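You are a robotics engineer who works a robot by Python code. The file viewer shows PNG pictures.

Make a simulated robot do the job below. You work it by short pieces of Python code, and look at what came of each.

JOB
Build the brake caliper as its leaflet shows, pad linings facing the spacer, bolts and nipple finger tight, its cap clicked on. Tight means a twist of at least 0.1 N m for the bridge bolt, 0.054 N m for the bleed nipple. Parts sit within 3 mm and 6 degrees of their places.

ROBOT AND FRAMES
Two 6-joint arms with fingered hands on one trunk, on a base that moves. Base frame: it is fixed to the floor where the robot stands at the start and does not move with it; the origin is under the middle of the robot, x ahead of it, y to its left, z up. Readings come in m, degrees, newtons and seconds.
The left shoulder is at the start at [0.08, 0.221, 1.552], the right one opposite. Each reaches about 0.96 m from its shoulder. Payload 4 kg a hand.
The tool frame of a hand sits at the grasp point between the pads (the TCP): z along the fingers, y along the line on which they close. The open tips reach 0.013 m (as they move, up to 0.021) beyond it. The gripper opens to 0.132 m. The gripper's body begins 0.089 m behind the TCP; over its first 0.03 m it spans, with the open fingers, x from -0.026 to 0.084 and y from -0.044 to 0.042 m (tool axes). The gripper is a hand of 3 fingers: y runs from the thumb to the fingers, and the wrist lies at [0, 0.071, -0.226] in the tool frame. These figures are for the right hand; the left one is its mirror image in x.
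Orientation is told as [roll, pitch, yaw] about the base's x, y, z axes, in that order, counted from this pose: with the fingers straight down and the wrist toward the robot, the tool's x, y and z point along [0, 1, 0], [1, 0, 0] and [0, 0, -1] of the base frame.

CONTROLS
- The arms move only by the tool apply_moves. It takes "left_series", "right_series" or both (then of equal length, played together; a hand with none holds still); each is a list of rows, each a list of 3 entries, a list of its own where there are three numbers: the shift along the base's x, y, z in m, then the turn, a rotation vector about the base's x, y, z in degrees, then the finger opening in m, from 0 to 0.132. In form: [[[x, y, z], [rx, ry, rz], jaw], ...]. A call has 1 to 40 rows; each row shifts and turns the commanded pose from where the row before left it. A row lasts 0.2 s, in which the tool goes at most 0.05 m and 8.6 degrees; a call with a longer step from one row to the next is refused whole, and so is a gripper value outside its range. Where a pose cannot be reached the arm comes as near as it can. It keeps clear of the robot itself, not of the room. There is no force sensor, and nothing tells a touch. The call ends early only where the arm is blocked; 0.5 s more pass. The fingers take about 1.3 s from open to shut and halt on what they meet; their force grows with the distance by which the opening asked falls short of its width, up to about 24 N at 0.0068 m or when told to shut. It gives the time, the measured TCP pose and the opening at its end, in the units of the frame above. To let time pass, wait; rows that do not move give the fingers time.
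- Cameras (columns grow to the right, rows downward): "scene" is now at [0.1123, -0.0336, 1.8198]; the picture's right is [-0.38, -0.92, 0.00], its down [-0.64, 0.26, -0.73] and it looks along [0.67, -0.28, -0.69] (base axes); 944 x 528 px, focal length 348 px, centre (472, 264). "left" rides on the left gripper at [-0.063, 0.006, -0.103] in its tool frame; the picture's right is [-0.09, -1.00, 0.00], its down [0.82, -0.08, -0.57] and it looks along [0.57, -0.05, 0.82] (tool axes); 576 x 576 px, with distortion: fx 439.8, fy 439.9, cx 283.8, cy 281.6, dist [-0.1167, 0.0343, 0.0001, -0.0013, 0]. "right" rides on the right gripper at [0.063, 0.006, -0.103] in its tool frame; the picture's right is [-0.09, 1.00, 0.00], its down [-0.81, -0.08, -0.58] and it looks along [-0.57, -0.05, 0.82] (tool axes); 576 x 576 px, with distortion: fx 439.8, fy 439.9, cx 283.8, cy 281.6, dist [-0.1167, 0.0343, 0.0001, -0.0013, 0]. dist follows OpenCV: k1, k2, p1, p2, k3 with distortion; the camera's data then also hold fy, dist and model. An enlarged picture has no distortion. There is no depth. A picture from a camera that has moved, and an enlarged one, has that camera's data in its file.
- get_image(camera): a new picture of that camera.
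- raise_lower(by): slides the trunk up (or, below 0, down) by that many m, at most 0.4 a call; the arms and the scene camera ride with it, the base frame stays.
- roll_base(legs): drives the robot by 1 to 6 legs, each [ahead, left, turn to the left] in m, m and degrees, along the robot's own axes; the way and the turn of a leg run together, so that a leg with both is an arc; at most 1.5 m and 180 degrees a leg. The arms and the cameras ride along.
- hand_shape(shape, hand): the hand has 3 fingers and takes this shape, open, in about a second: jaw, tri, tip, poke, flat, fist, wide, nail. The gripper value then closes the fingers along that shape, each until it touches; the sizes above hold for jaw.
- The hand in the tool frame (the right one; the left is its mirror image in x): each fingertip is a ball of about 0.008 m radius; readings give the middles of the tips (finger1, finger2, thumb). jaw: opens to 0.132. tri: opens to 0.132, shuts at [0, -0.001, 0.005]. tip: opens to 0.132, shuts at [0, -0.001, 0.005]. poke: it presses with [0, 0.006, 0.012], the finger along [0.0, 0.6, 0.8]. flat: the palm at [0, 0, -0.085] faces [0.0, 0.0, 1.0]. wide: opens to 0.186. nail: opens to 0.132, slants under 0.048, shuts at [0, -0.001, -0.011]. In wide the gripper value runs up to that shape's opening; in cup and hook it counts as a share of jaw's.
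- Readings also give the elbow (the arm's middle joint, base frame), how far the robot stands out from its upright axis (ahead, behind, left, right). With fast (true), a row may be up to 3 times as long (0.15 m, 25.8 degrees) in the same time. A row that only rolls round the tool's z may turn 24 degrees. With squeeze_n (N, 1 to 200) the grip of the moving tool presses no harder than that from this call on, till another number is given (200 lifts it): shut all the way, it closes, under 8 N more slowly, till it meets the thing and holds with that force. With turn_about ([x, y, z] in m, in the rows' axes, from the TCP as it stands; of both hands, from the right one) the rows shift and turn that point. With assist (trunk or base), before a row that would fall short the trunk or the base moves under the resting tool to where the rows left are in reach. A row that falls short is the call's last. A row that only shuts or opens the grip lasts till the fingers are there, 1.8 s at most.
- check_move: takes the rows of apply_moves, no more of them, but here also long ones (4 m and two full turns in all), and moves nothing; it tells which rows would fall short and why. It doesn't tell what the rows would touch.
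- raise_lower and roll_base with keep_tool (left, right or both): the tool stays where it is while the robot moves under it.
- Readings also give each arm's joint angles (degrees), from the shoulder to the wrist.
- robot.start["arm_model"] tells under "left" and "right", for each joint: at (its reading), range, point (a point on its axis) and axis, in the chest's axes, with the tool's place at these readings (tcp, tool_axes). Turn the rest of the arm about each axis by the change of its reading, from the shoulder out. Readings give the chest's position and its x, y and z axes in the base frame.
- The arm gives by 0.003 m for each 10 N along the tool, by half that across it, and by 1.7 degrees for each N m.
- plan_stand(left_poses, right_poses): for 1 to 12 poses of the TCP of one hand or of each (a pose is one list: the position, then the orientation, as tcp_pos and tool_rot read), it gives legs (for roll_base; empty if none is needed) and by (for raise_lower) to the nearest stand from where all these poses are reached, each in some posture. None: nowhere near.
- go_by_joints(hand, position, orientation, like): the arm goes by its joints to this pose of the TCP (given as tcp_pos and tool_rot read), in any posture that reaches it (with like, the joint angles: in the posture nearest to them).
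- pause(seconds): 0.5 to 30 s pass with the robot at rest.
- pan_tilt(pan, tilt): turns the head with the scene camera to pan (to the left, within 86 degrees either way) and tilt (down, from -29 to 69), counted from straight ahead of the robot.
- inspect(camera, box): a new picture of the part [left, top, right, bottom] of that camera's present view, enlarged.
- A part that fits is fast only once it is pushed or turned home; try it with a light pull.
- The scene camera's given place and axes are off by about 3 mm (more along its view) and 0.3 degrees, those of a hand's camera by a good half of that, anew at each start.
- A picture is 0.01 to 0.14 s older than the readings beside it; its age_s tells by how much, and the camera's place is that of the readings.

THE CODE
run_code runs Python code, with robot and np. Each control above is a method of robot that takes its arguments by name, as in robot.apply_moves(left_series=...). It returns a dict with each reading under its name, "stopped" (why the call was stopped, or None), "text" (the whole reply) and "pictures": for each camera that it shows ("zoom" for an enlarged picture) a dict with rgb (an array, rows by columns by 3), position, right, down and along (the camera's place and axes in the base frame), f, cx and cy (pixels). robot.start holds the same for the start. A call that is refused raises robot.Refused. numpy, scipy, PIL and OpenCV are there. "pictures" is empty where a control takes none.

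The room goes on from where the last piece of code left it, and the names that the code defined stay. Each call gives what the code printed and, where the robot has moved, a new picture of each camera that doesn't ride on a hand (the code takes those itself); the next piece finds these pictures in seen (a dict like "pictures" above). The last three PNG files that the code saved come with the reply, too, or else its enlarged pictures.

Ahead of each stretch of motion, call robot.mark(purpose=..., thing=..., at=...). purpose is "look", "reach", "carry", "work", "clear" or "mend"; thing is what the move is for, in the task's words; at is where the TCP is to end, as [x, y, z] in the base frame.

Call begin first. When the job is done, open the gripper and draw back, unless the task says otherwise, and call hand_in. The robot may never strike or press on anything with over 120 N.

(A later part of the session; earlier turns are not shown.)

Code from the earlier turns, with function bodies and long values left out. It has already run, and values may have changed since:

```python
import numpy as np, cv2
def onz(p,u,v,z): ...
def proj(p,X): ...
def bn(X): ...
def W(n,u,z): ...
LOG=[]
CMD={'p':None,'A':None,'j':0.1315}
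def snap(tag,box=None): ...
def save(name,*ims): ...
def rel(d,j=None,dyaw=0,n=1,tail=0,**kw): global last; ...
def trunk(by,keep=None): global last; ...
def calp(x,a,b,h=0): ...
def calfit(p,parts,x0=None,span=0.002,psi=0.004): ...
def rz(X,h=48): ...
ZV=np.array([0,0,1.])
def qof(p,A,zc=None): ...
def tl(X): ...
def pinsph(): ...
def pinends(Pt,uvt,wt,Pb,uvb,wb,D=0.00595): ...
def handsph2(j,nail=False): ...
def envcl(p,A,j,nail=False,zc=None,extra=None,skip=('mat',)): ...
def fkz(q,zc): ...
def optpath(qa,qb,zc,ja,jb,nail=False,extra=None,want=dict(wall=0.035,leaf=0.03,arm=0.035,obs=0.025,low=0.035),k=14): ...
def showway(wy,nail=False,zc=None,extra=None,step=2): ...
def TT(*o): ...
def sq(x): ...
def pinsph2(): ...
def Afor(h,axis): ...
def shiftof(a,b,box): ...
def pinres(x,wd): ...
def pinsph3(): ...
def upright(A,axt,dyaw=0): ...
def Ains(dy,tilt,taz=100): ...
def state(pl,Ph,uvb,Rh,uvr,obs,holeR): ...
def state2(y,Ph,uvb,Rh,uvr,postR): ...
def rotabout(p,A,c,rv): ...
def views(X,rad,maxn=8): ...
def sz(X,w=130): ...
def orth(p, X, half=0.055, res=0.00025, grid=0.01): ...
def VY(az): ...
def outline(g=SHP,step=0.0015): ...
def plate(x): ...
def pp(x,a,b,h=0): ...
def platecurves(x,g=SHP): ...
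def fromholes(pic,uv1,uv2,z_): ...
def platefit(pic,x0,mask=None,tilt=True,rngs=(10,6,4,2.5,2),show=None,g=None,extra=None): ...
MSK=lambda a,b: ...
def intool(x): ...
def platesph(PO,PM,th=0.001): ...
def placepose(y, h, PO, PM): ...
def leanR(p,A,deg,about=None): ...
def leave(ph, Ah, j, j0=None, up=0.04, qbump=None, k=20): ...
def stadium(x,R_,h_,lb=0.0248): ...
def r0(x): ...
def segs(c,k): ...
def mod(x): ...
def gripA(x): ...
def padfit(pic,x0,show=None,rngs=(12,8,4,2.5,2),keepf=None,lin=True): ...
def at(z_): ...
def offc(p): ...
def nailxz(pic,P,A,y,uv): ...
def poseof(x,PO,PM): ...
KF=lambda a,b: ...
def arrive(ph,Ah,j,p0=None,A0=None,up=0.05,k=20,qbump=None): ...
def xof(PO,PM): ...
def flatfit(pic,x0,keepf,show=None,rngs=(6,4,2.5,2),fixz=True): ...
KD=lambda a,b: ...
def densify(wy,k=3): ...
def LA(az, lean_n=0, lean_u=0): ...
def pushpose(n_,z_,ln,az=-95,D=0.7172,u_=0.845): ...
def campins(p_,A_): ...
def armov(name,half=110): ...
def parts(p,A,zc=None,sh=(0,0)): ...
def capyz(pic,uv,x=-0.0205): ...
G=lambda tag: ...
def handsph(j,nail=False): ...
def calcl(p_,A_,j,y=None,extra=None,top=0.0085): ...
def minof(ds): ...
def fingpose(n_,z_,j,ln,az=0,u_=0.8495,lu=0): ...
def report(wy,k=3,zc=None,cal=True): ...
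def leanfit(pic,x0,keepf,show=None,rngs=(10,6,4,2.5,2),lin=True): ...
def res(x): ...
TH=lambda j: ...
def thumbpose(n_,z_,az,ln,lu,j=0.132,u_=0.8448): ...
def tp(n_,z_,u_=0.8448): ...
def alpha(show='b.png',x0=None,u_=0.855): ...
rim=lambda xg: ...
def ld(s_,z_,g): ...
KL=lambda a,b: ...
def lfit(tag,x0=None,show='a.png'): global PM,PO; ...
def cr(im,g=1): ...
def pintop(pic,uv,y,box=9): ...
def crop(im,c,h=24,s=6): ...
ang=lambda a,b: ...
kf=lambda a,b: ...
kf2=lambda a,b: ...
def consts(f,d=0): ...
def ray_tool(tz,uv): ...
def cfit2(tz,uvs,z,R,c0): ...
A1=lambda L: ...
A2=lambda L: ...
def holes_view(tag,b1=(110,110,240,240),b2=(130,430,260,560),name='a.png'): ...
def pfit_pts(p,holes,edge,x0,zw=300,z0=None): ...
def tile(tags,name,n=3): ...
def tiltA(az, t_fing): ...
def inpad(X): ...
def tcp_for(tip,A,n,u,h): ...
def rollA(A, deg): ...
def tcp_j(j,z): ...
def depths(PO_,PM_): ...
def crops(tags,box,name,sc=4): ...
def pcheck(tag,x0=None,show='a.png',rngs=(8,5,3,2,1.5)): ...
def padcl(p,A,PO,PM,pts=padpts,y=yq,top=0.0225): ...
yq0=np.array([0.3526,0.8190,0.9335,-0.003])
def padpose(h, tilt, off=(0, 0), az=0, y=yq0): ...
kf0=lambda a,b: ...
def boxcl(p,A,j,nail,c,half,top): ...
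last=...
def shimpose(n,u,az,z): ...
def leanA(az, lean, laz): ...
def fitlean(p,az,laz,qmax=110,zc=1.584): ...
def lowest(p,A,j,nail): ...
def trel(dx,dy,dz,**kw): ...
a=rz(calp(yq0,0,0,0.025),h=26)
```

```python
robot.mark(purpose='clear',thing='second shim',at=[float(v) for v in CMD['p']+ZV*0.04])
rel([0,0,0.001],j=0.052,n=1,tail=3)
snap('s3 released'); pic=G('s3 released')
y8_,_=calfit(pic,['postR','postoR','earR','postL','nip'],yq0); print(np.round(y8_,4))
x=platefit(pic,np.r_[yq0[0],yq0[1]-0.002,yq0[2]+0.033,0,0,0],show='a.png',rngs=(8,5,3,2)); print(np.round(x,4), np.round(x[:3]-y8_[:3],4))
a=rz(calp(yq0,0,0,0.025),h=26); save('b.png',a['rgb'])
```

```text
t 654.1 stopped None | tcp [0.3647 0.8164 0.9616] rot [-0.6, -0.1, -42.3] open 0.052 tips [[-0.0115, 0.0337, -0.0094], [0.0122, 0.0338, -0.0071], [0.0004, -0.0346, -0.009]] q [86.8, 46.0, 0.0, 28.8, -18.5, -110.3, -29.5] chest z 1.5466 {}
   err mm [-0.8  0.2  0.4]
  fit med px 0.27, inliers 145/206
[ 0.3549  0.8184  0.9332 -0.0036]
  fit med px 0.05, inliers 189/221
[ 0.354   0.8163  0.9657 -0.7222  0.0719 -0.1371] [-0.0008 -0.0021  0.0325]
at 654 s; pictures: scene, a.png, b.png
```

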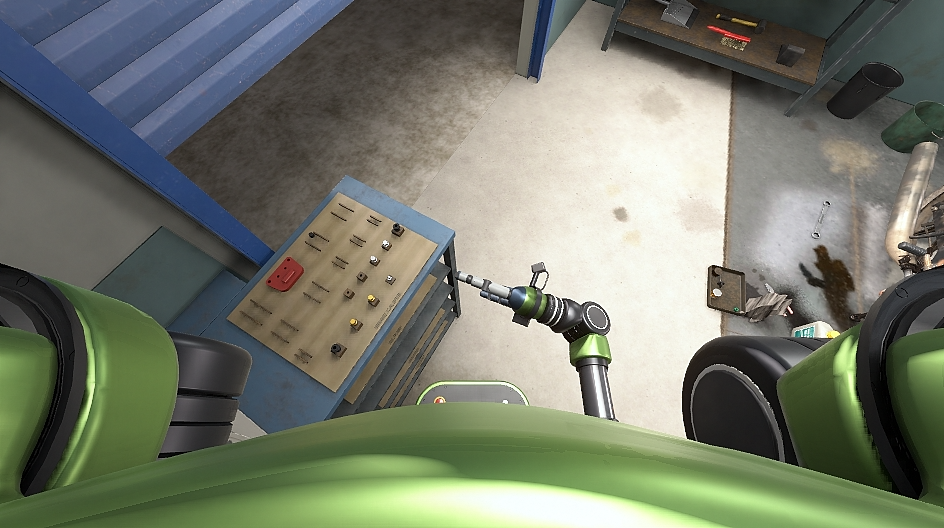

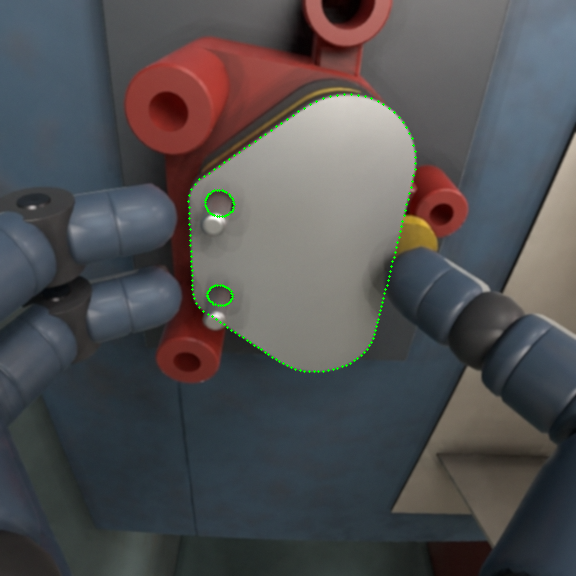

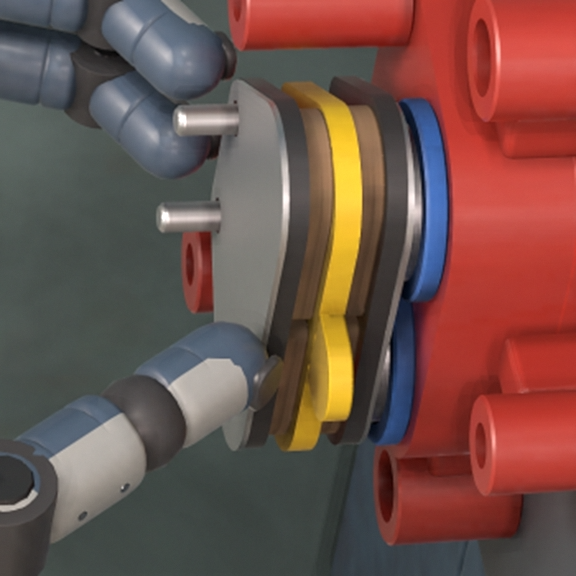

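```python
import inspect as _ins
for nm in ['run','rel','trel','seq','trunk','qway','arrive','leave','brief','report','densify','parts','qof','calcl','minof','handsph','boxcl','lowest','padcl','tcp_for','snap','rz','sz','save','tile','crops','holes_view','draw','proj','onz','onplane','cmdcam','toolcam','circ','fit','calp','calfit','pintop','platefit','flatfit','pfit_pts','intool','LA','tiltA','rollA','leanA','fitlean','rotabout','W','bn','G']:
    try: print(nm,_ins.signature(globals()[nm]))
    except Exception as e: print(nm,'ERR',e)
print(CMD['p'],bn(CMD['p']),CMD['j'])
print([k for k in last.keys()])
```

```text
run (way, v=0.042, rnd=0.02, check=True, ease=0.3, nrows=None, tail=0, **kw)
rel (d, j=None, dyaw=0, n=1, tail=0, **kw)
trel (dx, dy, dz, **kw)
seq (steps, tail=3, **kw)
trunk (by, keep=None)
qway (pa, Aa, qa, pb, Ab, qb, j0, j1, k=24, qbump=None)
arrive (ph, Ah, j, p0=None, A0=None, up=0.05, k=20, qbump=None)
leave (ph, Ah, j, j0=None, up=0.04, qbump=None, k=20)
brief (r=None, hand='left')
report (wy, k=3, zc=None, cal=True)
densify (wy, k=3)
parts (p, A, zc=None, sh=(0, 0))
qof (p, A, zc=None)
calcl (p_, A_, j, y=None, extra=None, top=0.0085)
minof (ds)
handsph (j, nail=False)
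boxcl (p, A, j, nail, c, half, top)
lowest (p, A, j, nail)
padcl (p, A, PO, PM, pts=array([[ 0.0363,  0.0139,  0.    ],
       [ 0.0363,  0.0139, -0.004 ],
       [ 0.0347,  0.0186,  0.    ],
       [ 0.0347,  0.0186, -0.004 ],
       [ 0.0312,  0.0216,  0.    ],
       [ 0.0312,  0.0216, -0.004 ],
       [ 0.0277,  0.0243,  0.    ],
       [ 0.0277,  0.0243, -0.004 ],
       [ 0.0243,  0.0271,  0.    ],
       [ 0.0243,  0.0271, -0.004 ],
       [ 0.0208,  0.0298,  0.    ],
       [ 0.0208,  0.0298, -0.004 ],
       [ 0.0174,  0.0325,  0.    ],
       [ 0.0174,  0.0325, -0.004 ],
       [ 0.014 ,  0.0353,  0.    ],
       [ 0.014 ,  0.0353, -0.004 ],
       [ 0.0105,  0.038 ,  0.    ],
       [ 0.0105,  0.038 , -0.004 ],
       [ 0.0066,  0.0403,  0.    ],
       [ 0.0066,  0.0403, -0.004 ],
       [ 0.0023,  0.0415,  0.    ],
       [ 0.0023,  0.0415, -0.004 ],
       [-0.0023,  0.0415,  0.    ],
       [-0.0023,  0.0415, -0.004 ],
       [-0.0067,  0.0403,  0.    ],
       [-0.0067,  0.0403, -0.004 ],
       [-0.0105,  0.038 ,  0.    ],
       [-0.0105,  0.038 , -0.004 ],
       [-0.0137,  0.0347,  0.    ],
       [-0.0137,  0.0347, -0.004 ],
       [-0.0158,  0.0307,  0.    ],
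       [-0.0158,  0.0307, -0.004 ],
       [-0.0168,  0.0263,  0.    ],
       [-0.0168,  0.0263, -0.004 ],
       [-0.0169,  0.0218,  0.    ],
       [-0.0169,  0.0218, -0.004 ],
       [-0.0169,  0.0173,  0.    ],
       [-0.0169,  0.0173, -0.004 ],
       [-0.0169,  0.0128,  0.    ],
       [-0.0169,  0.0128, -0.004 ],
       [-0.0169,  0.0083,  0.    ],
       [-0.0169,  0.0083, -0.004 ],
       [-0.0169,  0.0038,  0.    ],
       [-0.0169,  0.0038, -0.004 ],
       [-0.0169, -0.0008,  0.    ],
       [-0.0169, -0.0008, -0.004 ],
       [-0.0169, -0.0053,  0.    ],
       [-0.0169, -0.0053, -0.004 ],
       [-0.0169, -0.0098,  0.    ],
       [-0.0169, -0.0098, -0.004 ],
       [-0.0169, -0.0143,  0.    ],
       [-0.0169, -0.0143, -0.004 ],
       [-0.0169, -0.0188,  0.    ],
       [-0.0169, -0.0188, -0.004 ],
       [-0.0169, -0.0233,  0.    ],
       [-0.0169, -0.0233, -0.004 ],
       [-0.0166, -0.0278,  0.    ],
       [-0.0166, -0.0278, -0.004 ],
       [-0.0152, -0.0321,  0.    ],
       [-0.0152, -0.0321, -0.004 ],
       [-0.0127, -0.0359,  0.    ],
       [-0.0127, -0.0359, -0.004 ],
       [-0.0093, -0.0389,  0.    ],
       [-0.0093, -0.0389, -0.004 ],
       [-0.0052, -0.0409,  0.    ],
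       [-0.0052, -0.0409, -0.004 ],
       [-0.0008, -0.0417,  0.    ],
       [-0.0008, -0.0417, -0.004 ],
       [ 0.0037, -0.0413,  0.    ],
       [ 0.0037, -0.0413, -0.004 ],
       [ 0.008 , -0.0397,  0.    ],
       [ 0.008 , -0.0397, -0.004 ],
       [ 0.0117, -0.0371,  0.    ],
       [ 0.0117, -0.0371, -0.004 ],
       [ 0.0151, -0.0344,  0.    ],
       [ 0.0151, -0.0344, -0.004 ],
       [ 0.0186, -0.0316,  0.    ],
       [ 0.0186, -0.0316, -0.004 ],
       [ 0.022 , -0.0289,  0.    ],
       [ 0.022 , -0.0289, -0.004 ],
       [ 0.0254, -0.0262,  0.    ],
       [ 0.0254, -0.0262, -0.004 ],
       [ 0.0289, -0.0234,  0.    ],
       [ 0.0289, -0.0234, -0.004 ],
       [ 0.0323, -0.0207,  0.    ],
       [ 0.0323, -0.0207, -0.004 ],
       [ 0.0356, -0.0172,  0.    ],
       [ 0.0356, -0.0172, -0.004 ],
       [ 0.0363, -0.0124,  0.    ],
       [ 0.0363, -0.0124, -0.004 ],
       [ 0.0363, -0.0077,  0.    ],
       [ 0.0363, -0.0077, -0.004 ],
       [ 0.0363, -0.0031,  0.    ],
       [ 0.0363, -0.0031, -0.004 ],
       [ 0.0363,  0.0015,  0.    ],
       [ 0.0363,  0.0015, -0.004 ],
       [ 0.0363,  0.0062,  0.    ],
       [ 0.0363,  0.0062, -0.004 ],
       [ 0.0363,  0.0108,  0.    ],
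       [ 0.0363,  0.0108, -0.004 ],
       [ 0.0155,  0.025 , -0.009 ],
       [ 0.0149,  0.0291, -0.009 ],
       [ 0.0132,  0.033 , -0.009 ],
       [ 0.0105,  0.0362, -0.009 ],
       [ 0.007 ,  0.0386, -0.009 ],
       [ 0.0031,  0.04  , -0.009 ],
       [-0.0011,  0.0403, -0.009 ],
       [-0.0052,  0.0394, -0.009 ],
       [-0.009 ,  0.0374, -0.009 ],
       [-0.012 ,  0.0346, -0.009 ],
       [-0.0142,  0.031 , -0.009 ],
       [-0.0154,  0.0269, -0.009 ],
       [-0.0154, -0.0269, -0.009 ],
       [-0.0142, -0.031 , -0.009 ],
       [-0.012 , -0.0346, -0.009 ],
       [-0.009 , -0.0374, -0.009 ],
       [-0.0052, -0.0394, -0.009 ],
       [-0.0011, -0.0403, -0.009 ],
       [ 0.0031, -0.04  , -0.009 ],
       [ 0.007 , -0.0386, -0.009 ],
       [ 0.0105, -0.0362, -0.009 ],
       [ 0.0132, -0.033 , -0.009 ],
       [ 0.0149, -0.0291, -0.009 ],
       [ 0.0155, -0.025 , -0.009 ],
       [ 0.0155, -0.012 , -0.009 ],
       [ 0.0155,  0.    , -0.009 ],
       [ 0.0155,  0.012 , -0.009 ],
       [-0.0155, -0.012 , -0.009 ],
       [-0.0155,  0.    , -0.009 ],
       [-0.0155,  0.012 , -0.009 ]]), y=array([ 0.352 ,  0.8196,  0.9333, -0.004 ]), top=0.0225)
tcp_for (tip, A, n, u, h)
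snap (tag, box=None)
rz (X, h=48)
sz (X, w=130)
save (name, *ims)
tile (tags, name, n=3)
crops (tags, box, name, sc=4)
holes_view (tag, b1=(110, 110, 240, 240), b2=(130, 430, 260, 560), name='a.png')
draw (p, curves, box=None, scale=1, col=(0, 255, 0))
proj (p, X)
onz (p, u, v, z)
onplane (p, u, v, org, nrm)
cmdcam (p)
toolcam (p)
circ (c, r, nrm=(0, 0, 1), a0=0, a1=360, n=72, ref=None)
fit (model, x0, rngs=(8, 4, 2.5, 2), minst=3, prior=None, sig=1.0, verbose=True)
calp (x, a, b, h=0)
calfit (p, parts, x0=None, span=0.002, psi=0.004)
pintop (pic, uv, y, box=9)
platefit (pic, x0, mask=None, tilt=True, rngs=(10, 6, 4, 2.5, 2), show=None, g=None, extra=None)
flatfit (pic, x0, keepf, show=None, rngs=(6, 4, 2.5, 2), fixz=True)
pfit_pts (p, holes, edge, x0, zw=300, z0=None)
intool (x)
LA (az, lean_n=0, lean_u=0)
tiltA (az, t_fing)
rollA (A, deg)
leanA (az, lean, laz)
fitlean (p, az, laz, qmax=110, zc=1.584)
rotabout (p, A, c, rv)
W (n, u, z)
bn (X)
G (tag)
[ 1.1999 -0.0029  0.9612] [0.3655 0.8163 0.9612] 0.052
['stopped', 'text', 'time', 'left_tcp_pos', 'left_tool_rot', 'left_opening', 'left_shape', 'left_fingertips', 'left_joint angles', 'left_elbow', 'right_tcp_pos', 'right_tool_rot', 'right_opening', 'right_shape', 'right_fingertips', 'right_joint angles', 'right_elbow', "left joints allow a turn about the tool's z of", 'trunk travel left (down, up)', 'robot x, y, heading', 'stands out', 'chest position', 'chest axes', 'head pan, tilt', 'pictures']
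at 654 s; pictures: none, as the robot has not moved
```

```python
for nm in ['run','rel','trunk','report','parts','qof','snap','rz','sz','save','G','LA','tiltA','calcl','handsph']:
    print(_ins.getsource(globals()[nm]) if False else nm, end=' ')
print()
print([l[0] if isinstance(l,(tuple,list)) else l for l in (LOG if isinstance(LOG,list) else LOG.keys())][-90:])
save('a.png',G('p2 long closed')['rgb'],G('s3 lifted')['rgb'])
im=robot.get_image(camera='scene')
save('b.png',im['pictures']['scene']['rgb'])
```

```text
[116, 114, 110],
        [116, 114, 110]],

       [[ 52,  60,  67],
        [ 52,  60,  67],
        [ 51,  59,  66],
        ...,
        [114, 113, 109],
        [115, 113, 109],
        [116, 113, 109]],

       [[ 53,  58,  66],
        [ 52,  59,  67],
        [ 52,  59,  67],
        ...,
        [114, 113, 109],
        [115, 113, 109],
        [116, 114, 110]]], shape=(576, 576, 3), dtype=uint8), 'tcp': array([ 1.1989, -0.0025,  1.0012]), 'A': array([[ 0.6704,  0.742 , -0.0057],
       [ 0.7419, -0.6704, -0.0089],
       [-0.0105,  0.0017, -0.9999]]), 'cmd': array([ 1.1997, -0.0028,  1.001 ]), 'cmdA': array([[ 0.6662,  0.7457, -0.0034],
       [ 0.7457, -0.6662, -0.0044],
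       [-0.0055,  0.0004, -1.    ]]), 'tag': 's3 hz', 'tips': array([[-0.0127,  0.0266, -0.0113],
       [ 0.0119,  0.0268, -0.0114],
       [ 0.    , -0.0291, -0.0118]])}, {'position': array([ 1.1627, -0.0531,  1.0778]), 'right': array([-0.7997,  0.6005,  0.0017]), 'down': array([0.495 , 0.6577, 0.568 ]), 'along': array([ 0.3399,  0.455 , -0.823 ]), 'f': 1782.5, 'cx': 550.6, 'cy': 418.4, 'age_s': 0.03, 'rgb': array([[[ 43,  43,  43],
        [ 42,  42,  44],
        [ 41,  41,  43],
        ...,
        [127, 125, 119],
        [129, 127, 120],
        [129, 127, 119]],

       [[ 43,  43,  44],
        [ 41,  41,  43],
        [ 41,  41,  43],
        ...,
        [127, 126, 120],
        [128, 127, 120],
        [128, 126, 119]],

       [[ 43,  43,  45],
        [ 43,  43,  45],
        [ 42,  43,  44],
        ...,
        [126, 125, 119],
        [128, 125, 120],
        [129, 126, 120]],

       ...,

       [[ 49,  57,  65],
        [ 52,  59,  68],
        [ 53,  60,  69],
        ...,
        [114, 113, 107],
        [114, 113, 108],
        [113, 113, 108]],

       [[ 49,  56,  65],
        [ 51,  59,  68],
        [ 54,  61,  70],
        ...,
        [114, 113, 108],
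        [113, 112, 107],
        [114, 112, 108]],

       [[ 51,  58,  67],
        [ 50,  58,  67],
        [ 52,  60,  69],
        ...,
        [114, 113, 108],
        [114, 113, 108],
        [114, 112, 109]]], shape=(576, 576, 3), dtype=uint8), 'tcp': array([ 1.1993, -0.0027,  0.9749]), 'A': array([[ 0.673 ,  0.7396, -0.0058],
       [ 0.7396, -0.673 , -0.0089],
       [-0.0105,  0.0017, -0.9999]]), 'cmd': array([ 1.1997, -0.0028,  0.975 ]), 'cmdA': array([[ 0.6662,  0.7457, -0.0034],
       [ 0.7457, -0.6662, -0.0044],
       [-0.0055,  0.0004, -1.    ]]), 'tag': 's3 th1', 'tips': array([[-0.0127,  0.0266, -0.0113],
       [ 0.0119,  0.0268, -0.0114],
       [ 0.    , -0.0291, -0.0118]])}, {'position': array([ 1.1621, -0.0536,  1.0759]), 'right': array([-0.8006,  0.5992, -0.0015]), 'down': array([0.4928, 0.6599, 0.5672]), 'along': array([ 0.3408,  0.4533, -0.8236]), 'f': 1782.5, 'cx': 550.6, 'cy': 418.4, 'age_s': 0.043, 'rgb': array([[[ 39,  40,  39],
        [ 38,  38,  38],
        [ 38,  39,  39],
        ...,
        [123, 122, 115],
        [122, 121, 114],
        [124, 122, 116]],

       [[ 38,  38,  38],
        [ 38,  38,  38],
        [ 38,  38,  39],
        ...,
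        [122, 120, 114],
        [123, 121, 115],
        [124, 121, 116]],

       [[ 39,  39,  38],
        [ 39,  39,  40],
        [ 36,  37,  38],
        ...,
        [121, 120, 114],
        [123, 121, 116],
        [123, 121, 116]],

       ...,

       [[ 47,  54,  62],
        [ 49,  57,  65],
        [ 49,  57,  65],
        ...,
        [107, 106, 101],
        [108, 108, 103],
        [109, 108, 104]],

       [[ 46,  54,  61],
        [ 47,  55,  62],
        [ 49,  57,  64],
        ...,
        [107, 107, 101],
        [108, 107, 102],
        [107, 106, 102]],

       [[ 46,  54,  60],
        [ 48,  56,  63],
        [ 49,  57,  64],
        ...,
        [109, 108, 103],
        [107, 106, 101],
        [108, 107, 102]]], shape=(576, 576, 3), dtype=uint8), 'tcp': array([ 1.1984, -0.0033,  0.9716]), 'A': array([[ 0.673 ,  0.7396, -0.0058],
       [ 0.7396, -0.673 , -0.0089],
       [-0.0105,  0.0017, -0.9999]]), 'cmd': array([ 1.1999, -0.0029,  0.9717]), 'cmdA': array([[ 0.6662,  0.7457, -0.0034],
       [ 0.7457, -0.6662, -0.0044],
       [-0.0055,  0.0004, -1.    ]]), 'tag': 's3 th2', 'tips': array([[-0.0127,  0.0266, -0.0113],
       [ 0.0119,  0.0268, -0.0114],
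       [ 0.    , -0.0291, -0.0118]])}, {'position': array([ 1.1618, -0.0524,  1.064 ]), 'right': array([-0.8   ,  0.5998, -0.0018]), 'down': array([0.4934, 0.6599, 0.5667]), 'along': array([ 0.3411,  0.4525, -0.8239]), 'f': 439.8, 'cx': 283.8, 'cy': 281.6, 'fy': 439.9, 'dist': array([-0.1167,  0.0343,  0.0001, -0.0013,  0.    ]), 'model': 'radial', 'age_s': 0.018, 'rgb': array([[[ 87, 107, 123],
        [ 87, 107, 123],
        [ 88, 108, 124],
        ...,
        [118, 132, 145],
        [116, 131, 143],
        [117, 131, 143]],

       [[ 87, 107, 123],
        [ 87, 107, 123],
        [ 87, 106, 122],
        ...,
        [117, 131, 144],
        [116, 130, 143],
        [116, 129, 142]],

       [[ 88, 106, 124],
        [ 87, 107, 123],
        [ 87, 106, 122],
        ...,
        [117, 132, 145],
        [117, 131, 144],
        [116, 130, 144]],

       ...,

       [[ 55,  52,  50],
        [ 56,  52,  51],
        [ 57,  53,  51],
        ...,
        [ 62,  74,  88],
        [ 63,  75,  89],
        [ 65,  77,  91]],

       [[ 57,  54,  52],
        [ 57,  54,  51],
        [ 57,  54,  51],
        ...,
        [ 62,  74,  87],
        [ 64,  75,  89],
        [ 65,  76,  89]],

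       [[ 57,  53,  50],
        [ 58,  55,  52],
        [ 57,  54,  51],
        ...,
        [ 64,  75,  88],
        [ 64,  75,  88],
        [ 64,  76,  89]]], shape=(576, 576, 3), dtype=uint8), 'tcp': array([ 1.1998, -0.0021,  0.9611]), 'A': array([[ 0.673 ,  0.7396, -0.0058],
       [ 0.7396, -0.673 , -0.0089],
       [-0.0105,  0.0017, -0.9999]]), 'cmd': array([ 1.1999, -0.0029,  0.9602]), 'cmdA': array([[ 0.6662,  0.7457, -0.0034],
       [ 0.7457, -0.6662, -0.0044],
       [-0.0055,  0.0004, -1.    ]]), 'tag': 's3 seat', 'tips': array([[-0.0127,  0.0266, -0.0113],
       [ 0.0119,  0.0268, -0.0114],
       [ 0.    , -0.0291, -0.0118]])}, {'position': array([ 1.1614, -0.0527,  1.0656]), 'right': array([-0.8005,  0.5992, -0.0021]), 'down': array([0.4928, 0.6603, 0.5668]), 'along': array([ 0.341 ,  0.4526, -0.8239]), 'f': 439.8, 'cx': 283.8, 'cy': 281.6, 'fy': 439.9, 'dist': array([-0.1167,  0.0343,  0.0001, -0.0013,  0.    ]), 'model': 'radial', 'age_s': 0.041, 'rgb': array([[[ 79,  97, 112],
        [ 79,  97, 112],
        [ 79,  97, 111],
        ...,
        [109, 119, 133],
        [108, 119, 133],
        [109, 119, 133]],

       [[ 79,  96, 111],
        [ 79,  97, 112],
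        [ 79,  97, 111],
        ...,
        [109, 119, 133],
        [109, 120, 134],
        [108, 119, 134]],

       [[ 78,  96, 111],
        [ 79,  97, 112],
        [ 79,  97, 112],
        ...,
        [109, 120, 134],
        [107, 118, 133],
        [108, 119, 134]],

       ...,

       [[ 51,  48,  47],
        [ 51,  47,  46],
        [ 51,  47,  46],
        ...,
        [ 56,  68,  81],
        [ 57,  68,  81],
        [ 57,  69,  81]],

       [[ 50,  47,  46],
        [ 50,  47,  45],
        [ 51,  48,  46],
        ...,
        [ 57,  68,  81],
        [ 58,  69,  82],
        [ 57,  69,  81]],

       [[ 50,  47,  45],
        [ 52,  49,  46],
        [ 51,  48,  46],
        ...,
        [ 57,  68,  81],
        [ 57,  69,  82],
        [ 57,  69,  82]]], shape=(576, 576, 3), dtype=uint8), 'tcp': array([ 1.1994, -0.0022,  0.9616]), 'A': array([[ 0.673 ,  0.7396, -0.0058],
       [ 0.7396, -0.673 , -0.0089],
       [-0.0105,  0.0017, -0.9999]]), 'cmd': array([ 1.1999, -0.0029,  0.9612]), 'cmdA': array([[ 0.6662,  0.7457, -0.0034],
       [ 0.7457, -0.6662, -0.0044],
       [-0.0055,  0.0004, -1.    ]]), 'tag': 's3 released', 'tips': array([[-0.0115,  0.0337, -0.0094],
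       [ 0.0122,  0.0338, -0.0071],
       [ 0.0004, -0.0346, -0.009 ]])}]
at 654 s; pictures: a.png, b.png
```

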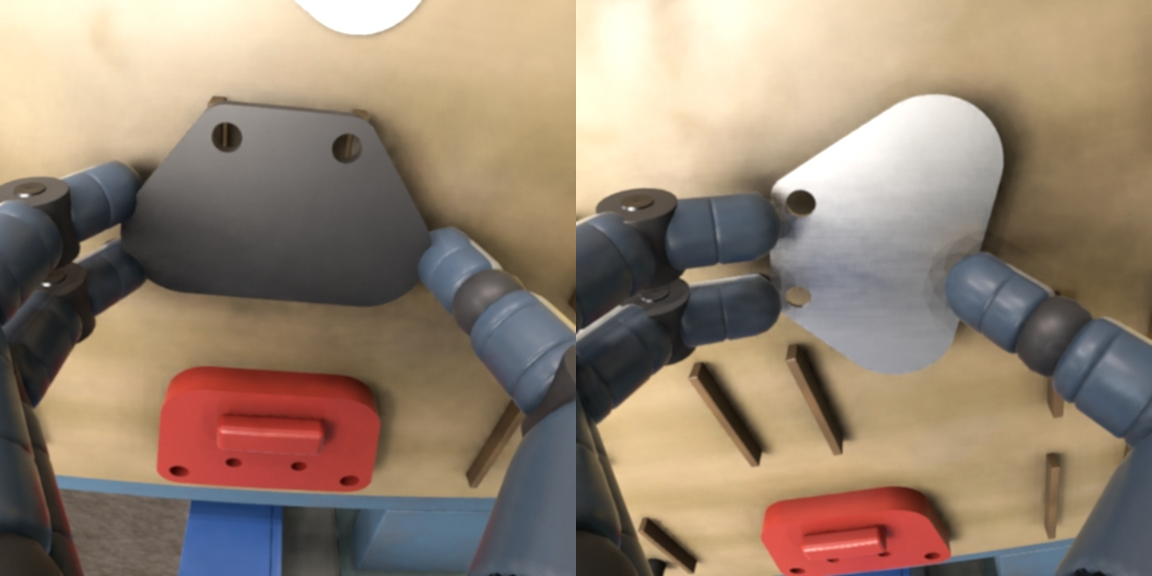

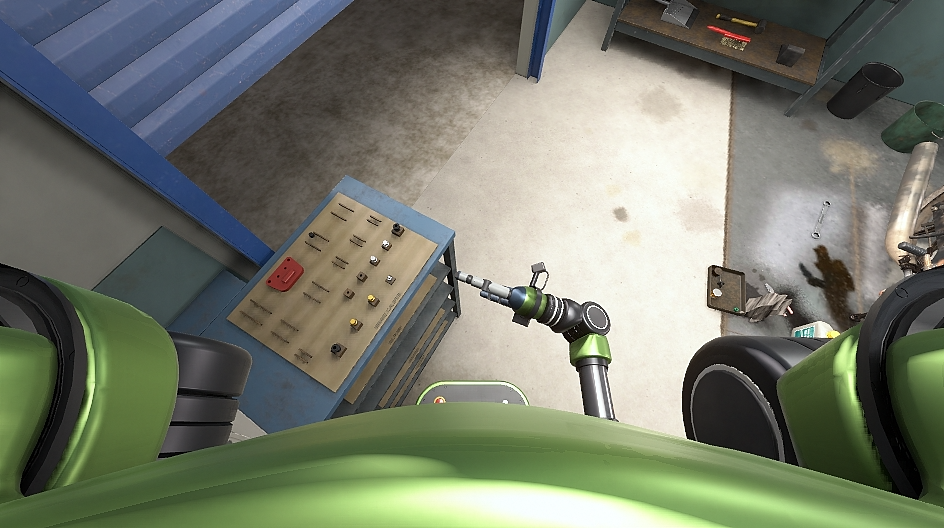

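```python
zb=sz(W(0.33,0.364,0.90),60)
print(type(zb), zb.keys() if isinstance(zb,dict) else '')
zc_=rz(W(0.365,0.819,0.965),60)
save('a.png',zb['rgb']); save('b.png',zc_['rgb'])
print([l['tag'] for l in LOG][-120:])
```

```text
<class 'dict'> dict_keys(['position', 'right', 'down', 'along', 'f', 'cx', 'cy', 'age_s', 'rgb'])
['pad1 closed5', 'pad1 lifted5', 'pad1 hov', 'pad1 hovz', 'pad1 dropz', 'pad1 long hov', 'pad1 long low', 'pad1 long pushed', 'pad1 fell', 'pad1 fell z', 'poke', 'poke', 'poke2', 'tab hov', 'tab hovz', 'tab low', 'tab push', 'tab push full', 'thumb front', 'thumb pushed', 'thumb pushed', 'thumb pushed2', 'thumb pushed3', 'tab hov2', 'tab pinched', 'upright over rails', 'tipping', 'tipped', 'flat again', 'long hov2', 'long low2', 'long closed', 'long lifted', 'long turned', 'long mid', 'long hov cal', 'cal z', 'holes z', 'holes z2', 'holes z3', 'pad1 down', 'pad1 released', 'spacer hover', 'spacer down', 'spacer grip', 'sp mid', 'sp hover', 'sp hover z', 'sp low z', 'sp low z2', 'sp thr z', 'sp seat', 'sp released', 'p2 hover', 'p2 hz', 'p2 hz2', 'p2 low', 'p2 low z', 'p2 closed', 'p2 closed z', 'p2 closed z2', 'p2 cage', 'p2 turned', 'p2 t z', 'p2 push0', 'p2 push1', 'p2 push2', 'p2 push3', 'p2 low2', 'p2 low2 z', 'p2 closed2', 'p2 closed z', 'p2 closed z2', 'p2 over rails', 'p2 hang2', 'p2 hang z', 'p2 over rails2', 'p2 on rails', 'p2 long hov', 'p2 long closed', 'p2 mid', 'p2 cal hov', 'p2 cal z', 'p2 re hov', 'p2 re z', 'p2 re low', 'p2 re closed', 'p2 re lift', 'p2 re hold', 'p2 cal hov2', 'p2 hz3', 'p2 th1', 'p2 th2', 'p2 th3', 'p2 th4', 'p2 th4 full', 'p2 seat', 'p2 released', 'p2 rel z', 's3 hov', 's3 z', 's3 gp', 's3 low', 's3 low z', 's3 down', 's3 pinch', 's3 moved', 's3 low2', 's3 lifted', 's3 re hov', 's3 re z', 's3 re low', 's3 re pinch',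 's3 re lift', 's3 cal hov', 's3 hz', 's3 th1', 's3 th2', 's3 seat', 's3 released']
at 654 s; pictures: a.png, b.png
```

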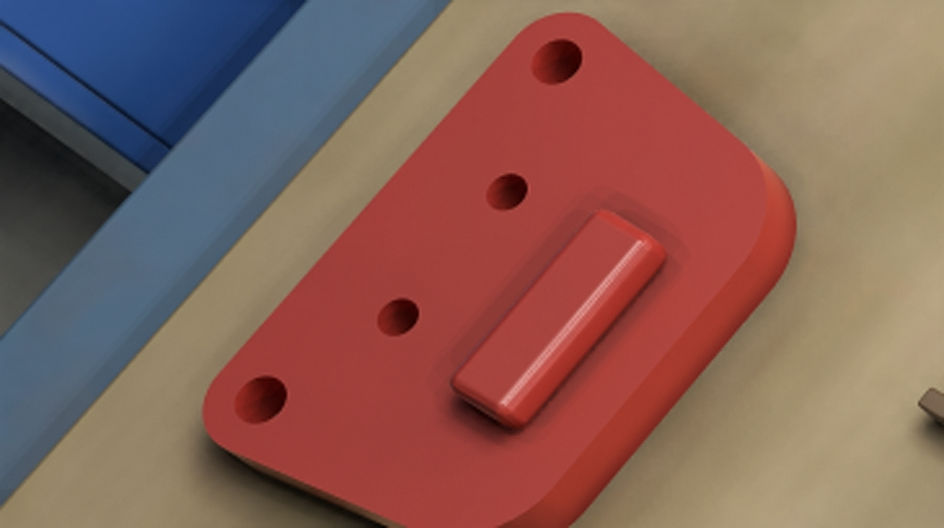

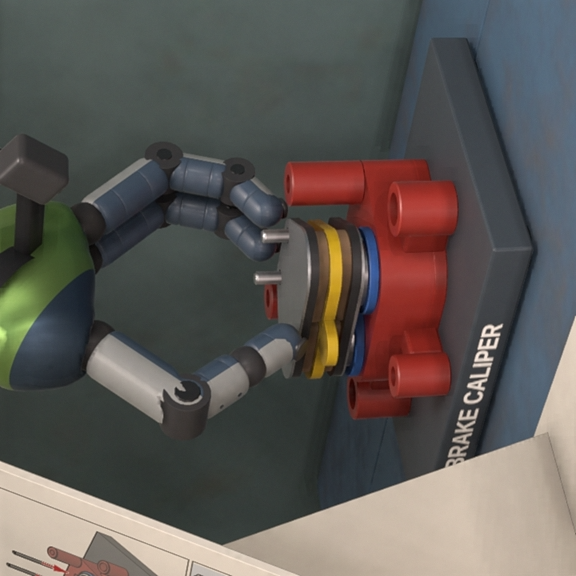

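```python
zb=sz(W(0.335,0.364,0.90),85)
save('a.png',zb['rgb'])
p1=G('p2 long closed')
from PIL import Image
import cv2
im=cv2.resize(p1['rgb'][340:520,140:400],None,fx=4,fy=4,interpolation=cv2.INTER_CUBIC)
save('b.png',im)
print(p1['tcp'],bn(p1['position']))
for t in ['p2 long hov','s3 lifted','p2 on rails','p2 over rails2','s3 re hov']:
    print(t,bn(G(t)['position']),proj(G(t),W(0.335,0.364,0.90)))
```

```text
[ 0.8006 -0.2624  0.9063] [0.1682 0.3558 1.0082]
p2 long hov [0.1653 0.3568 1.0162] [268.3844 443.6235]
s3 lifted [0.0992 0.4264 1.003 ] [282.236  547.8164]
p2 on rails [0.1944 0.4237 1.0153] [612.7334 228.7067]
p2 over rails2 [0.1956 0.4244 1.0172] [606.6591 228.0364]
s3 re hov [0.1782 0.559  1.0237] [  1.3048 369.4163]
at 654 s; pictures: a.png, b.png
```

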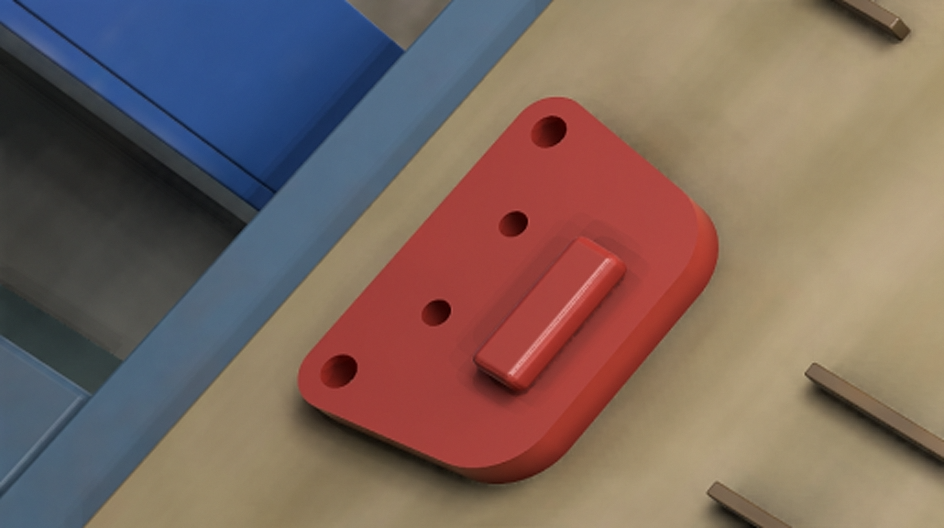

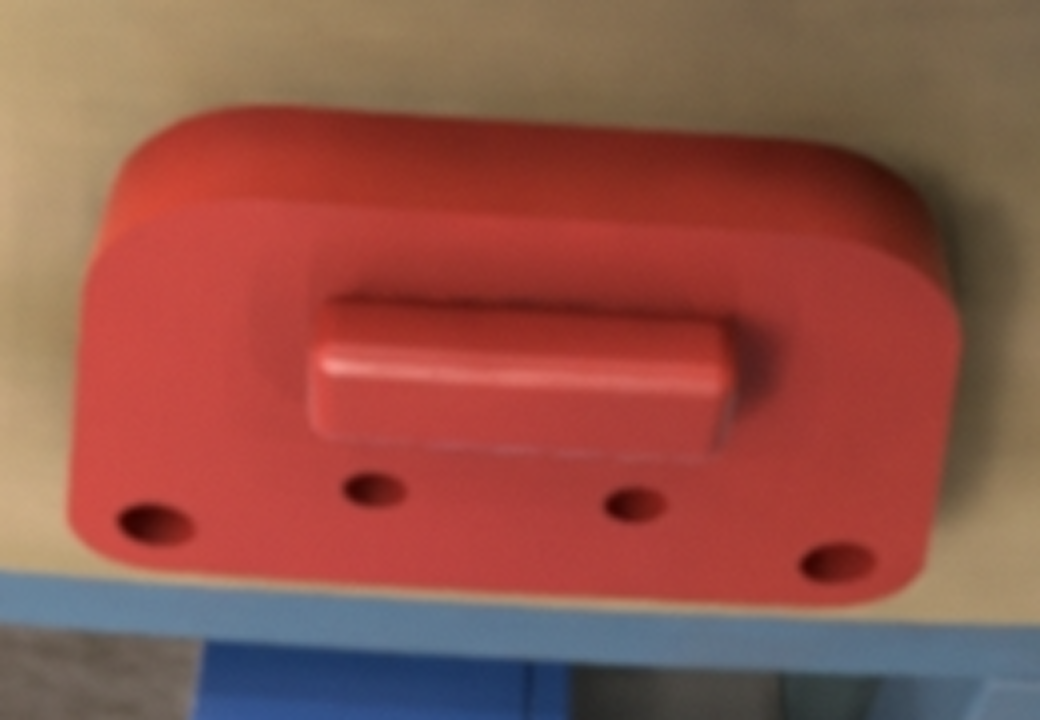

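```python
def ray(p,u,v):
    X=onz(p,u,v,0.9); d=X-np.array(p['position']); return np.array(p['position']),d/np.linalg.norm(d)
def tri2(obs):
    M=np.zeros((3,3));b=np.zeros(3)
    for p,u,v in obs:
        o,d=ray(p,u,v); P=np.eye(3)-np.outer(d,d); M+=P; b+=P@o
    X=np.linalg.solve(M,b)
    return X,[np.linalg.norm((np.eye(3)-np.outer(ray(p,u,v)[1],ray(p,u,v)[1]))@(X-ray(p,u,v)[0])) for p,u,v in obs]
h=lambda x,y:(140+(x+0.5)/4-0.5,340+(y+0.5)/4-0.5)
# hand picture right is -u ? check
pts={'oL':((156,525),(339,371)),'iL':((375,490),(436,313)),'iR':((636,505),(513,224)),'oR':((838,563),(548,132))}
for k,(a,b) in pts.items():
    print(k,bn(onz(p1,*h(*a),0.91)),bn(onz(zb,*b,0.91)))
for k,(a,b) in {'oL':((838,563),(339,371)),'iL':((636,505),(436,313)),'iR':((375,490),(513,224)),'oR':((156,525),(548,132))}.items():
    X,e=tri2([(p1,*h(*a)),(zb,*b)]); print(k,bn(X),np.round(e,4))
for z in [0.898,0.902,0.906,0.91,0.914]:
    a=bn(onz(p1,*h(156,525),z));b=bn(onz(p1,*h(838,563),z));c=bn(onz(p1,*h(375,490),z));d=bn(onz(p1,*h(636,505),z))
    print(z,np.linalg.norm(a-b),np.linalg.norm(c-d),(a+b)/2,(c+d)/2)
```

```text
Traceback (most recent call last):
  File "code447", line 2, in ray
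    X=onz(p,u,v,0.9); d=X-np.array(p['position']); return np.array(p['position']),d/np.linalg.norm(d)
  File "code6", line 13, in onz
    o,d=ray(p,u,v); return o+d*(z-o[2])/d[2]
        ~~~^^^^^^^
  File "code447", line 2, in ray
    X=onz(p,u,v,0.9); d=X-np.array(p['position']); return np.array(p['position']),d/np.linalg.norm(d)
  File "code6", line 13, in onz
    o,d=ray(p,u,v); return o+d*(z-o[2])/d[2]
        ~~~^^^^^^^
RecursionError: maximum recursion depth exceeded
at 654 s; pictures: none, as the robot has not moved
```

```python
def ray(p,u,v):
    fx=p['f']; fy=p.get('fy',fx) or fx
    if p.get('dist') is not None and np.any(p['dist']):
        K=np.array([[fx,0,p['cx']],[0,fy,p['cy']],[0,0,1.]])
        xy=cv2.undistortPointsIter(np.array([[[u,v]]],float),K,np.array(p['dist'],float),None,None,(cv2.TERM_CRITERIA_COUNT|cv2.TERM_CRITERIA_EPS,50,1e-9))[0,0]
    else: xy=np.array([(u-p['cx'])/fx,(v-p['cy'])/fy])
    d=np.array(p['right'])*xy[0]+np.array(p['down'])*xy[1]+np.array(p['along'])
    return np.array(p['position'],float),d/np.linalg.norm(d)
for p in (p1,zb):
    print(proj(p,onz(p,50,500,0.9)))
hh=lambda x,y:(140+(x+0.5)/4-0.5,340+(y+0.5)/4-0.5)
print(type(h))
pts_={'oL':((156,525),(339,371)),'iL':((375,490),(436,313)),'iR':((636,505),(513,224)),'oR':((838,563),(548,132))}
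for k,(a,b) in pts_.items():
    print(k,bn(onz(p1,*hh(*a),0.91)),bn(onz(zb,*b,0.91)))
for k,(a,b) in {'oL':((838,563),(339,371)),'iL':((636,505),(436,313)),'iR':((375,490),(513,224)),'oR':((156,525),(548,132))}.items():
    X,e=tri2([(p1,*hh(*a)),(zb,*b)]); print(k,bn(X),np.round(e,4))
for z in [0.898,0.902,0.906,0.91,0.914]:
    a=bn(onz(p1,*hh(156,525),z));b=bn(onz(p1,*hh(838,563),z));c=bn(onz(p1,*hh(375,490),z));d=bn(onz(p1,*hh(636,505),z))
    print(z,np.linalg.norm(a-b),np.linalg.norm(c-d),(a+b)/2,(c+d)/2)
```

```text
[ 50. 500.]
[ 50. 500.]
<class 'function'>
oL [0.3345 0.3269 0.91  ] [0.3386 0.4015 0.91  ]
iL [0.3254 0.3491 0.91  ] [0.3286 0.3781 0.91  ]
iR [0.3255 0.375  0.91  ] [0.3286 0.3506 0.91  ]
oR [0.3347 0.3971 0.91  ] [0.3383 0.327  0.91  ]
oL [0.3435 0.4004 0.9042] [0.0012 0.0012]
iL [0.3325 0.3769 0.9052] [0.0011 0.0011]
iR [0.3314 0.3495 0.9062] [0.0007 0.0007]
oR [0.3409 0.3262 0.9063] [0.0004 0.0004]
0.898 0.07875778546203162 0.029065563682267193 [0.3549 0.3627 0.898 ] [0.3446 0.3628 0.898 ]
0.902 0.07589906366667647 0.028010552296341047 [0.3482 0.3625 0.902 ] [0.3382 0.3625 0.902 ]
0.906 0.07304034187132147 0.02695554091041473 [0.3414 0.3622 0.906 ] [0.3318 0.3623 0.906 ]
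0.91 0.07018162007596637 0.025900529524488583 [0.3346 0.362  0.91  ] [0.3254 0.362  0.91  ]
0.914 0.06732289828061144 0.02484551813856227 [0.3278 0.3617 0.914 ] [0.319  0.3618 0.914 ]
at 654 s; pictures: none, as the robot has not moved
```

```python
zt=0.9023
oh=(bn(onz(p1,*hh(156,525),zt))+bn(onz(p1,*hh(838,563),zt)))/2
os_=(bn(onz(zb,339,371,zt))+bn(onz(zb,548,132,zt)))/2
print(oh,os_, np.linalg.norm(onz(zb,339,371,zt)-onz(zb,548,132,zt)))
print('hand outline')
for q in [(250,198),(500,213),(800,236),(870,252),(930,290),(960,335),(945,430),(925,570),(900,595),(850,606),(500,588),(150,568),(95,550),(68,515),(78,400),(88,275),(120,235),(180,207)]:
    print(q,np.round(bn(onz(p1,*hh(*q),zt))-oh,4))
print('scene outline')
for q in [(557,97),(578,104),(640,156),(693,203),(703,235),(692,268),(620,350),(538,440),(510,461),(475,468),(455,464),(380,433),(310,402),(299,383),(304,362),(420,228),(535,106)]:
    print(q,np.round(bn(onz(zb,*q,zt))-os_,4))
print('rib')
for a,b in [((322,365),(622,262)),((722,385),(520,382)),((318,432),(582,237)),((720,455),(474,360))]:
    X,e=tri2([(p1,*hh(*a)),(zb,*b)]); print(bn(X),np.round(e,4))
for zr in [0.908,0.910,0.912]:
    print(zr,[np.round(bn(onz(p1,*hh(*a),zr))-oh,4) for a in [(312,365),(735,385),(312,435),(728,460)]])
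print('foot',[np.round(bn(onz(p1,*hh(*a),zt))-oh,4) for a in [(335,298),(728,318)]])
print('bottom',[np.round(bn(onz(p1,*hh(*a),0.8904))-oh,4) for a in [(270,105),(800,143)]])
```

```text
[0.3476 0.3625 0.9023] [0.344  0.3638 0.9023] 0.07515576870116673
hand outline
(250, 198) [-0.0556 -0.0259  0.    ]
(500, 213) [-0.0559 -0.0033  0.    ]
(800, 236) [-0.0551  0.0242  0.    ]
(870, 252) [-0.0534  0.031   0.    ]
(930, 290) [-0.0483  0.0378  0.    ]
(960, 335) [-0.0417  0.0422  0.    ]
(945, 430) [-0.026   0.0442  0.    ]
(925, 570) [0.001 0.048 0.   ]
(900, 595) [0.0065 0.0463 0.    ]
(850, 606) [0.0093 0.041  0.    ]
(500, 588) [0.0086 0.0005 0.    ]
(150, 568) [ 0.009  -0.0391  0.    ]
(95, 550) [ 0.006  -0.0451  0.    ]
(68, 515) [-0.0008 -0.0475  0.    ]
(78, 400) [-0.0226 -0.0444  0.    ]
(88, 275) [-0.0429 -0.0416  0.    ]
(120, 235) [-0.0492 -0.0381  0.    ]
(180, 207) [-0.0537 -0.0323  0.    ]
scene outline
(557, 97) [ 0.0046 -0.0462  0.    ]
(578, 104) [-0.0014 -0.0474  0.    ]
(640, 156) [-0.0249 -0.0441  0.    ]
(693, 203) [-0.0452 -0.0409  0.    ]
(703, 235) [-0.0533 -0.0354  0.    ]
(692, 268) [-0.0569 -0.0271  0.    ]
(620, 350) [-0.0562 -0.0013  0.    ]
(538, 440) [-0.0548  0.0268  0.    ]
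(510, 461) [-0.0526  0.0343  0.    ]
(475, 468) [-0.0465  0.04    0.    ]
(455, 464) [-0.0415  0.0417  0.    ]
(380, 433) [-0.02    0.0448 -0.    ]
(310, 402) [0.0006 0.0473 0.    ]
(299, 383) [0.0065 0.0449 0.    ]
(304, 362) [0.0093 0.0401 0.    ]
(420, 228) [ 0.0096 -0.0014  0.    ]
(535, 106) [ 0.0077 -0.0415 -0.    ]
rib
[0.2912 0.3454 0.9202] [0.0003 0.0003]
[0.2948 0.3804 0.9164] [0.0016 0.0016]
[0.3072 0.3447 0.9159] [0.0005 0.0005]
[0.3101 0.382  0.9135] [0.0011 0.0011]
0.908 [array([-0.0394, -0.0197,  0.0057]), array([-0.04  ,  0.02  ,  0.0057]), array([-0.028 , -0.0198,  0.0057]), array([-0.0277,  0.0211,  0.0057])]
0.91 [array([-0.0421, -0.0194,  0.0077]), array([-0.0428,  0.0194,  0.0077]), array([-0.031 , -0.0195,  0.0077]), array([-0.0307,  0.0205,  0.0077])]
0.912 [array([-0.0449, -0.0192,  0.0097]), array([-0.0456,  0.0189,  0.0097]), array([-0.0341, -0.0193,  0.0097]), array([-0.0338,  0.02  ,  0.0097])]
foot [array([-0.0422, -0.0182,  0.    ]), array([-0.0427,  0.0193,  0.    ])]
bottom [array([-0.0553, -0.0258, -0.0119]), array([-0.0548,  0.0254, -0.0119])]
at 654 s; pictures: none, as the robot has not moved
```

```python
BO=np.array([0.3476,0.3625,0.9023])
pp_=W(0.325,0.3625,0.9035)
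r=parts(pp_,LA(0),1.585)
print(type(r), [np.round(bn(x),3) if np.shape(x)==(3,) else np.shape(x) for x in (r.values() if isinstance(r,dict) else r)])
for az in [-180,-150,-120,-90,-60,-30,-15,0,15,30,45,60,82,90,120]:
    try: print(az,np.round(qof(pp_,LA(az),1.585),1) if not isinstance(qof(pp_,LA(az),1.585),tuple) else qof(pp_,LA(az),1.585))
    except Exception as e: print(az,e)
print(bn(np.array(list(last['robot x, y, heading'][:2])+[0])),last['stands out'],last['left_joint angles'],bn(np.array(last['left_elbow'])))
print({k:(v['range'] if isinstance(v,dict) and 'range' in v else None) for k,v in robot.start['arm_model']['left'].items()} if isinstance(robot.start['arm_model']['left'],dict) else '')
```

```text
<class 'dict'> [(), (), (), (), ()]
-180 [  34.     6.3    0.    75.2  -23.1  -46.7 -143.4]
-150 [  30.4   10.5    0.    69.9  -38.7  -63.3 -107.8]
-120 [ 29.2  16.9   0.   61.  -40.8 -81.3 -81.5]
-90 [ 30.4  24.2   0.   49.9 -34.4 -95.6 -57.1]
-60 [  33.1   31.1    0.    38.5  -21.3 -103.9  -31.7]
-30 [  36.7   35.4    0.    30.8   -4.5 -106.1   -6.2]
-15 [  38.7   35.4    0.    30.8    4.3 -106.1    6.3]
0 [  40.6   33.8    0.    33.7   12.9 -105.6   18.8]
15 [  42.3   31.1    0.    38.4   21.1 -103.9   31.7]
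30 [  43.8   27.8    0.    44.    28.3 -100.7   44.4]
45 [ 45.1  24.3   0.   49.9  34.1 -95.7  57. ]
60 [ 45.9  20.6   0.   55.6  38.3 -89.3  69.2]
82 [ 46.2  15.3   0.   63.3  41.1 -77.5  87.1]
90 [ 46.   13.6   0.   65.8  40.9 -72.7  93.8]
120 [ 43.6   8.1   0.   73.   33.  -54.4 123.3]
[-0.3467  0.4979  0.    ] [0.385, 0.29, 0.897, 0.292] [86.8, 46.0, 0.0, 28.8, -18.5, -110.3, -29.5] [0.1458 0.6712 1.3151]
{'at': None, 'range': None, 'point': None, 'axis': None, 'slides': None, 'tcp': None, 'tool_axes': None}
at 654 s; pictures: none, as the robot has not moved
```

```python
print(parts(pp_,LA(0),1.585))
for z in [0.9035,0.92,0.94,0.96,0.98,1.0]:
    print(z,np.round(qof(W(0.325,0.3625,z),LA(0),1.585),1),{k:round(float(v),3) for k,v in parts(W(0.325,0.3625,z),LA(0),1.585).items()})
print()
for u in [0.40,0.45,0.5,0.55,0.6,0.65,0.7,0.75,0.82]:
    s=''
    for n in [0.325,0.345,0.365]:
        s+=' | n%.3f:'%n
        for z in [0.92,0.94,0.96,0.98,1.0]:
            p=W(n,u,z); q=qof(p,LA(0),1.585); D=parts(p,LA(0),1.585)
            s+=' %4.0f'%q[5] if np.isfinite(q[5]) else ' nan '
    print(u,s)
```

```text
{'fore': np.float64(0.20874080408337506), 'wr': np.float64(0.3238639846178258), 'hand': np.float64(0.31616587720429506), 'q6': np.float64(105.55363582424395), 'D': np.float64(0.7082708011770906)}
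0.9035 [  40.6   33.8    0.    33.7   12.9 -105.6   18.8] {'fore': 0.209, 'wr': 0.324, 'hand': 0.316, 'q6': 105.554, 'D': 0.708}
0.92 [  40.6   31.2    0.    41.3   13.3 -110.4   20. ] {'fore': 0.205, 'wr': 0.323, 'hand': 0.313, 'q6': 110.449, 'D': 0.698}
0.94 [  40.6   29.2    0.    48.3   13.8 -115.3   21.3] {'fore': 0.203, 'wr': 0.324, 'hand': 0.309, 'q6': 115.296, 'D': 0.685}
0.96 [  40.5   27.8    0.    54.    14.3 -119.5   22.5] {'fore': 0.203, 'wr': 0.325, 'hand': 0.305, 'q6': 119.528, 'D': 0.673}
0.98 [  40.5   26.9    0.    58.9   14.9 -123.4   23.7] {'fore': 0.203, 'wr': 0.328, 'hand': 0.303, 'q6': 123.383, 'D': 0.662}
1.0 [  40.5   26.3    0.    63.3   15.6 -127.    24.9] {'fore': 0.203, 'wr': 0.331, 'hand': 0.302, 'q6': 126.975, 'D': 0.65}

0.4  | n0.325: -113 -118 -122 -126 -129 | n0.345: -110 -115 -119 -123 -127 | n0.365: -102 -111 -116 -121 -125
0.45  | n0.325: -116 -120 -124 -128 -131 | n0.345: -113 -117 -122 -126 -129 | n0.365: -108 -114 -119 -123 -127
0.5  | n0.325: -117 -121 -125 -129 -132 | n0.345: -114 -119 -123 -127 -131 | n0.365: -110 -116 -120 -124 -128
0.55  | n0.325: -118 -122 -126 -129 -133 | n0.345: -115 -119 -123 -127 -131 | n0.365: -111 -116 -121 -125 -129
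0.6  | n0.325: -117 -121 -125 -129 -132 | n0.345: -114 -119 -123 -127 -130 | n0.365: -110 -115 -120 -124 -128
0.65  | n0.325: -115 -120 -124 -127 -131 | n0.345: -112 -117 -121 -125 -129 | n0.365: -107 -113 -118 -123 -127
Traceback (most recent call last):
  File "code451", line 11, in <module>
    s+=' %4.0f'%q[5] if np.isfinite(q[5]) else ' nan '
                                    ~^^^
TypeError: 'NoneType' object is not subscriptable
at 654 s; pictures: none, as the robot has not moved
```

```python
print(fitlean(W(0.345,0.6,0.99),0,180))
def leanway(pts,qmax=110,laz=180):
    out=[]
    for n,u,z,az,j in pts:
        p=W(n,u,z); r=fitlean(p,az,laz,qmax=qmax)
        l=r if np.isscalar(r) else r[0] if np.isscalar(r[0]) else r[1]
        out.append((p,leanA(az,l,laz),j)); print((n,u,z,az),'lean',round(float(l),1))
    return out
wy=leanway([(0.3655,0.8163,0.999,-1.5,0.132),(0.362,0.78,1.0,-1,0.125),(0.356,0.72,0.997,0,0.115),(0.348,0.62,0.985,0,0.1),(0.338,0.5,0.965,0,0.09),(0.328,0.40,0.94,0,0.088),(0.325,0.3625,0.927,0,0.088)],qmax=111)
report(wy,k=2,zc=1.5845)
```

```text
28.0
(0.3655, 0.8163, 0.999, -1.5) lean 15.0
(0.362, 0.78, 1.0, -1) lean 21.0
(0.356, 0.72, 0.997, 0) lean 25.0
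(0.348, 0.62, 0.985, 0) lean 26.0
(0.338, 0.5, 0.965, 0) lean 23.0
(0.328, 0.4, 0.94, 0) lean 15.0
(0.325, 0.3625, 0.927, 0) lean 8.0
q6 [108, 110, 110, 110, 110, 110, 110, 110, 110, 110, 111, 110, 110, 110]
D [694, 659, 641, 624, 607, 590, 577, 567, 569, 578, 600, 626, 645, 664]
fore [64, 50, 41, 36, 30, 28, 36, 57, 92, 130, 159, 184, 192, 201]
{'house': 0.0329, 'stack': 0.03, 'pins': 0.0277, 'posts': 0.0236, 'boss': 0.0359, 'ears': 0.051, 'base': 0.0558, 'rib': 0.0609, 'board': 0.0629, 'wall': 0.0587}
at 654 s; pictures: none, as the robot has not moved
```

```python
for (n,u,z) in [(0.362,0.78,1.0),(0.362,0.72,0.997),(0.36,0.62,0.975),(0.35,0.5,0.945),(0.335,0.42,0.93)]:
    p=W(n,u,z); s=''
    for az in [-40,-20,0,20,40,60,75]:
        l=fitlean(p,az,180,qmax=111); pr=parts(p,leanA(az,l,180),1.5845)
        s+=' | az%d l%d f%d D%d'%(az,l,pr['fore']*1000,pr['D']*1000)
    print((n,u,z),s)
```

```text
(0.362, 0.78, 1.0)  | az-40 l0 f53 D668 | az-20 l10 f43 D648 | az0 l21 f36 D625 | az20 l26 f33 D619 | az40 l27 f30 D621 | az60 l22 f30 D632 | az75 l10 f40 D655
(0.362, 0.72, 0.997)  | az-40 l1 f56 D652 | az-20 l17 f37 D610 | az0 l24 f29 D598 | az20 l28 f25 D593 | az40 l27 f23 D598 | az60 l20 f24 D613 | az75 l8 f31 D636
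(0.36, 0.62, 0.975)  | az-40 l9 f87 D622 | az-20 l19 f72 D598 | az0 l23 f57 D591 | az20 l23 f42 D593 | az40 l19 f32 D602 | az60 l8 f31 D627 | az75 l0 f32 D641
(0.35, 0.5, 0.945)  | az-40 l11 f153 D632 | az-20 l17 f141 D618 | az0 l18 f126 D615 | az20 l14 f112 D624 | az40 l4 f100 D649 | az60 l0 f90 D649 | az75 l0 f84 D636
(0.335, 0.42, 0.93)  | az-40 l11 f196 D647 | az-20 l15 f185 D636 | az0 l13 f172 D640 | az20 l5 f157 D660 | az40 l0 f146 D666 | az60 l0 f136 D650 | az75 l0 f131 D637
at 654 s; pictures: none, as the robot has not moved
```

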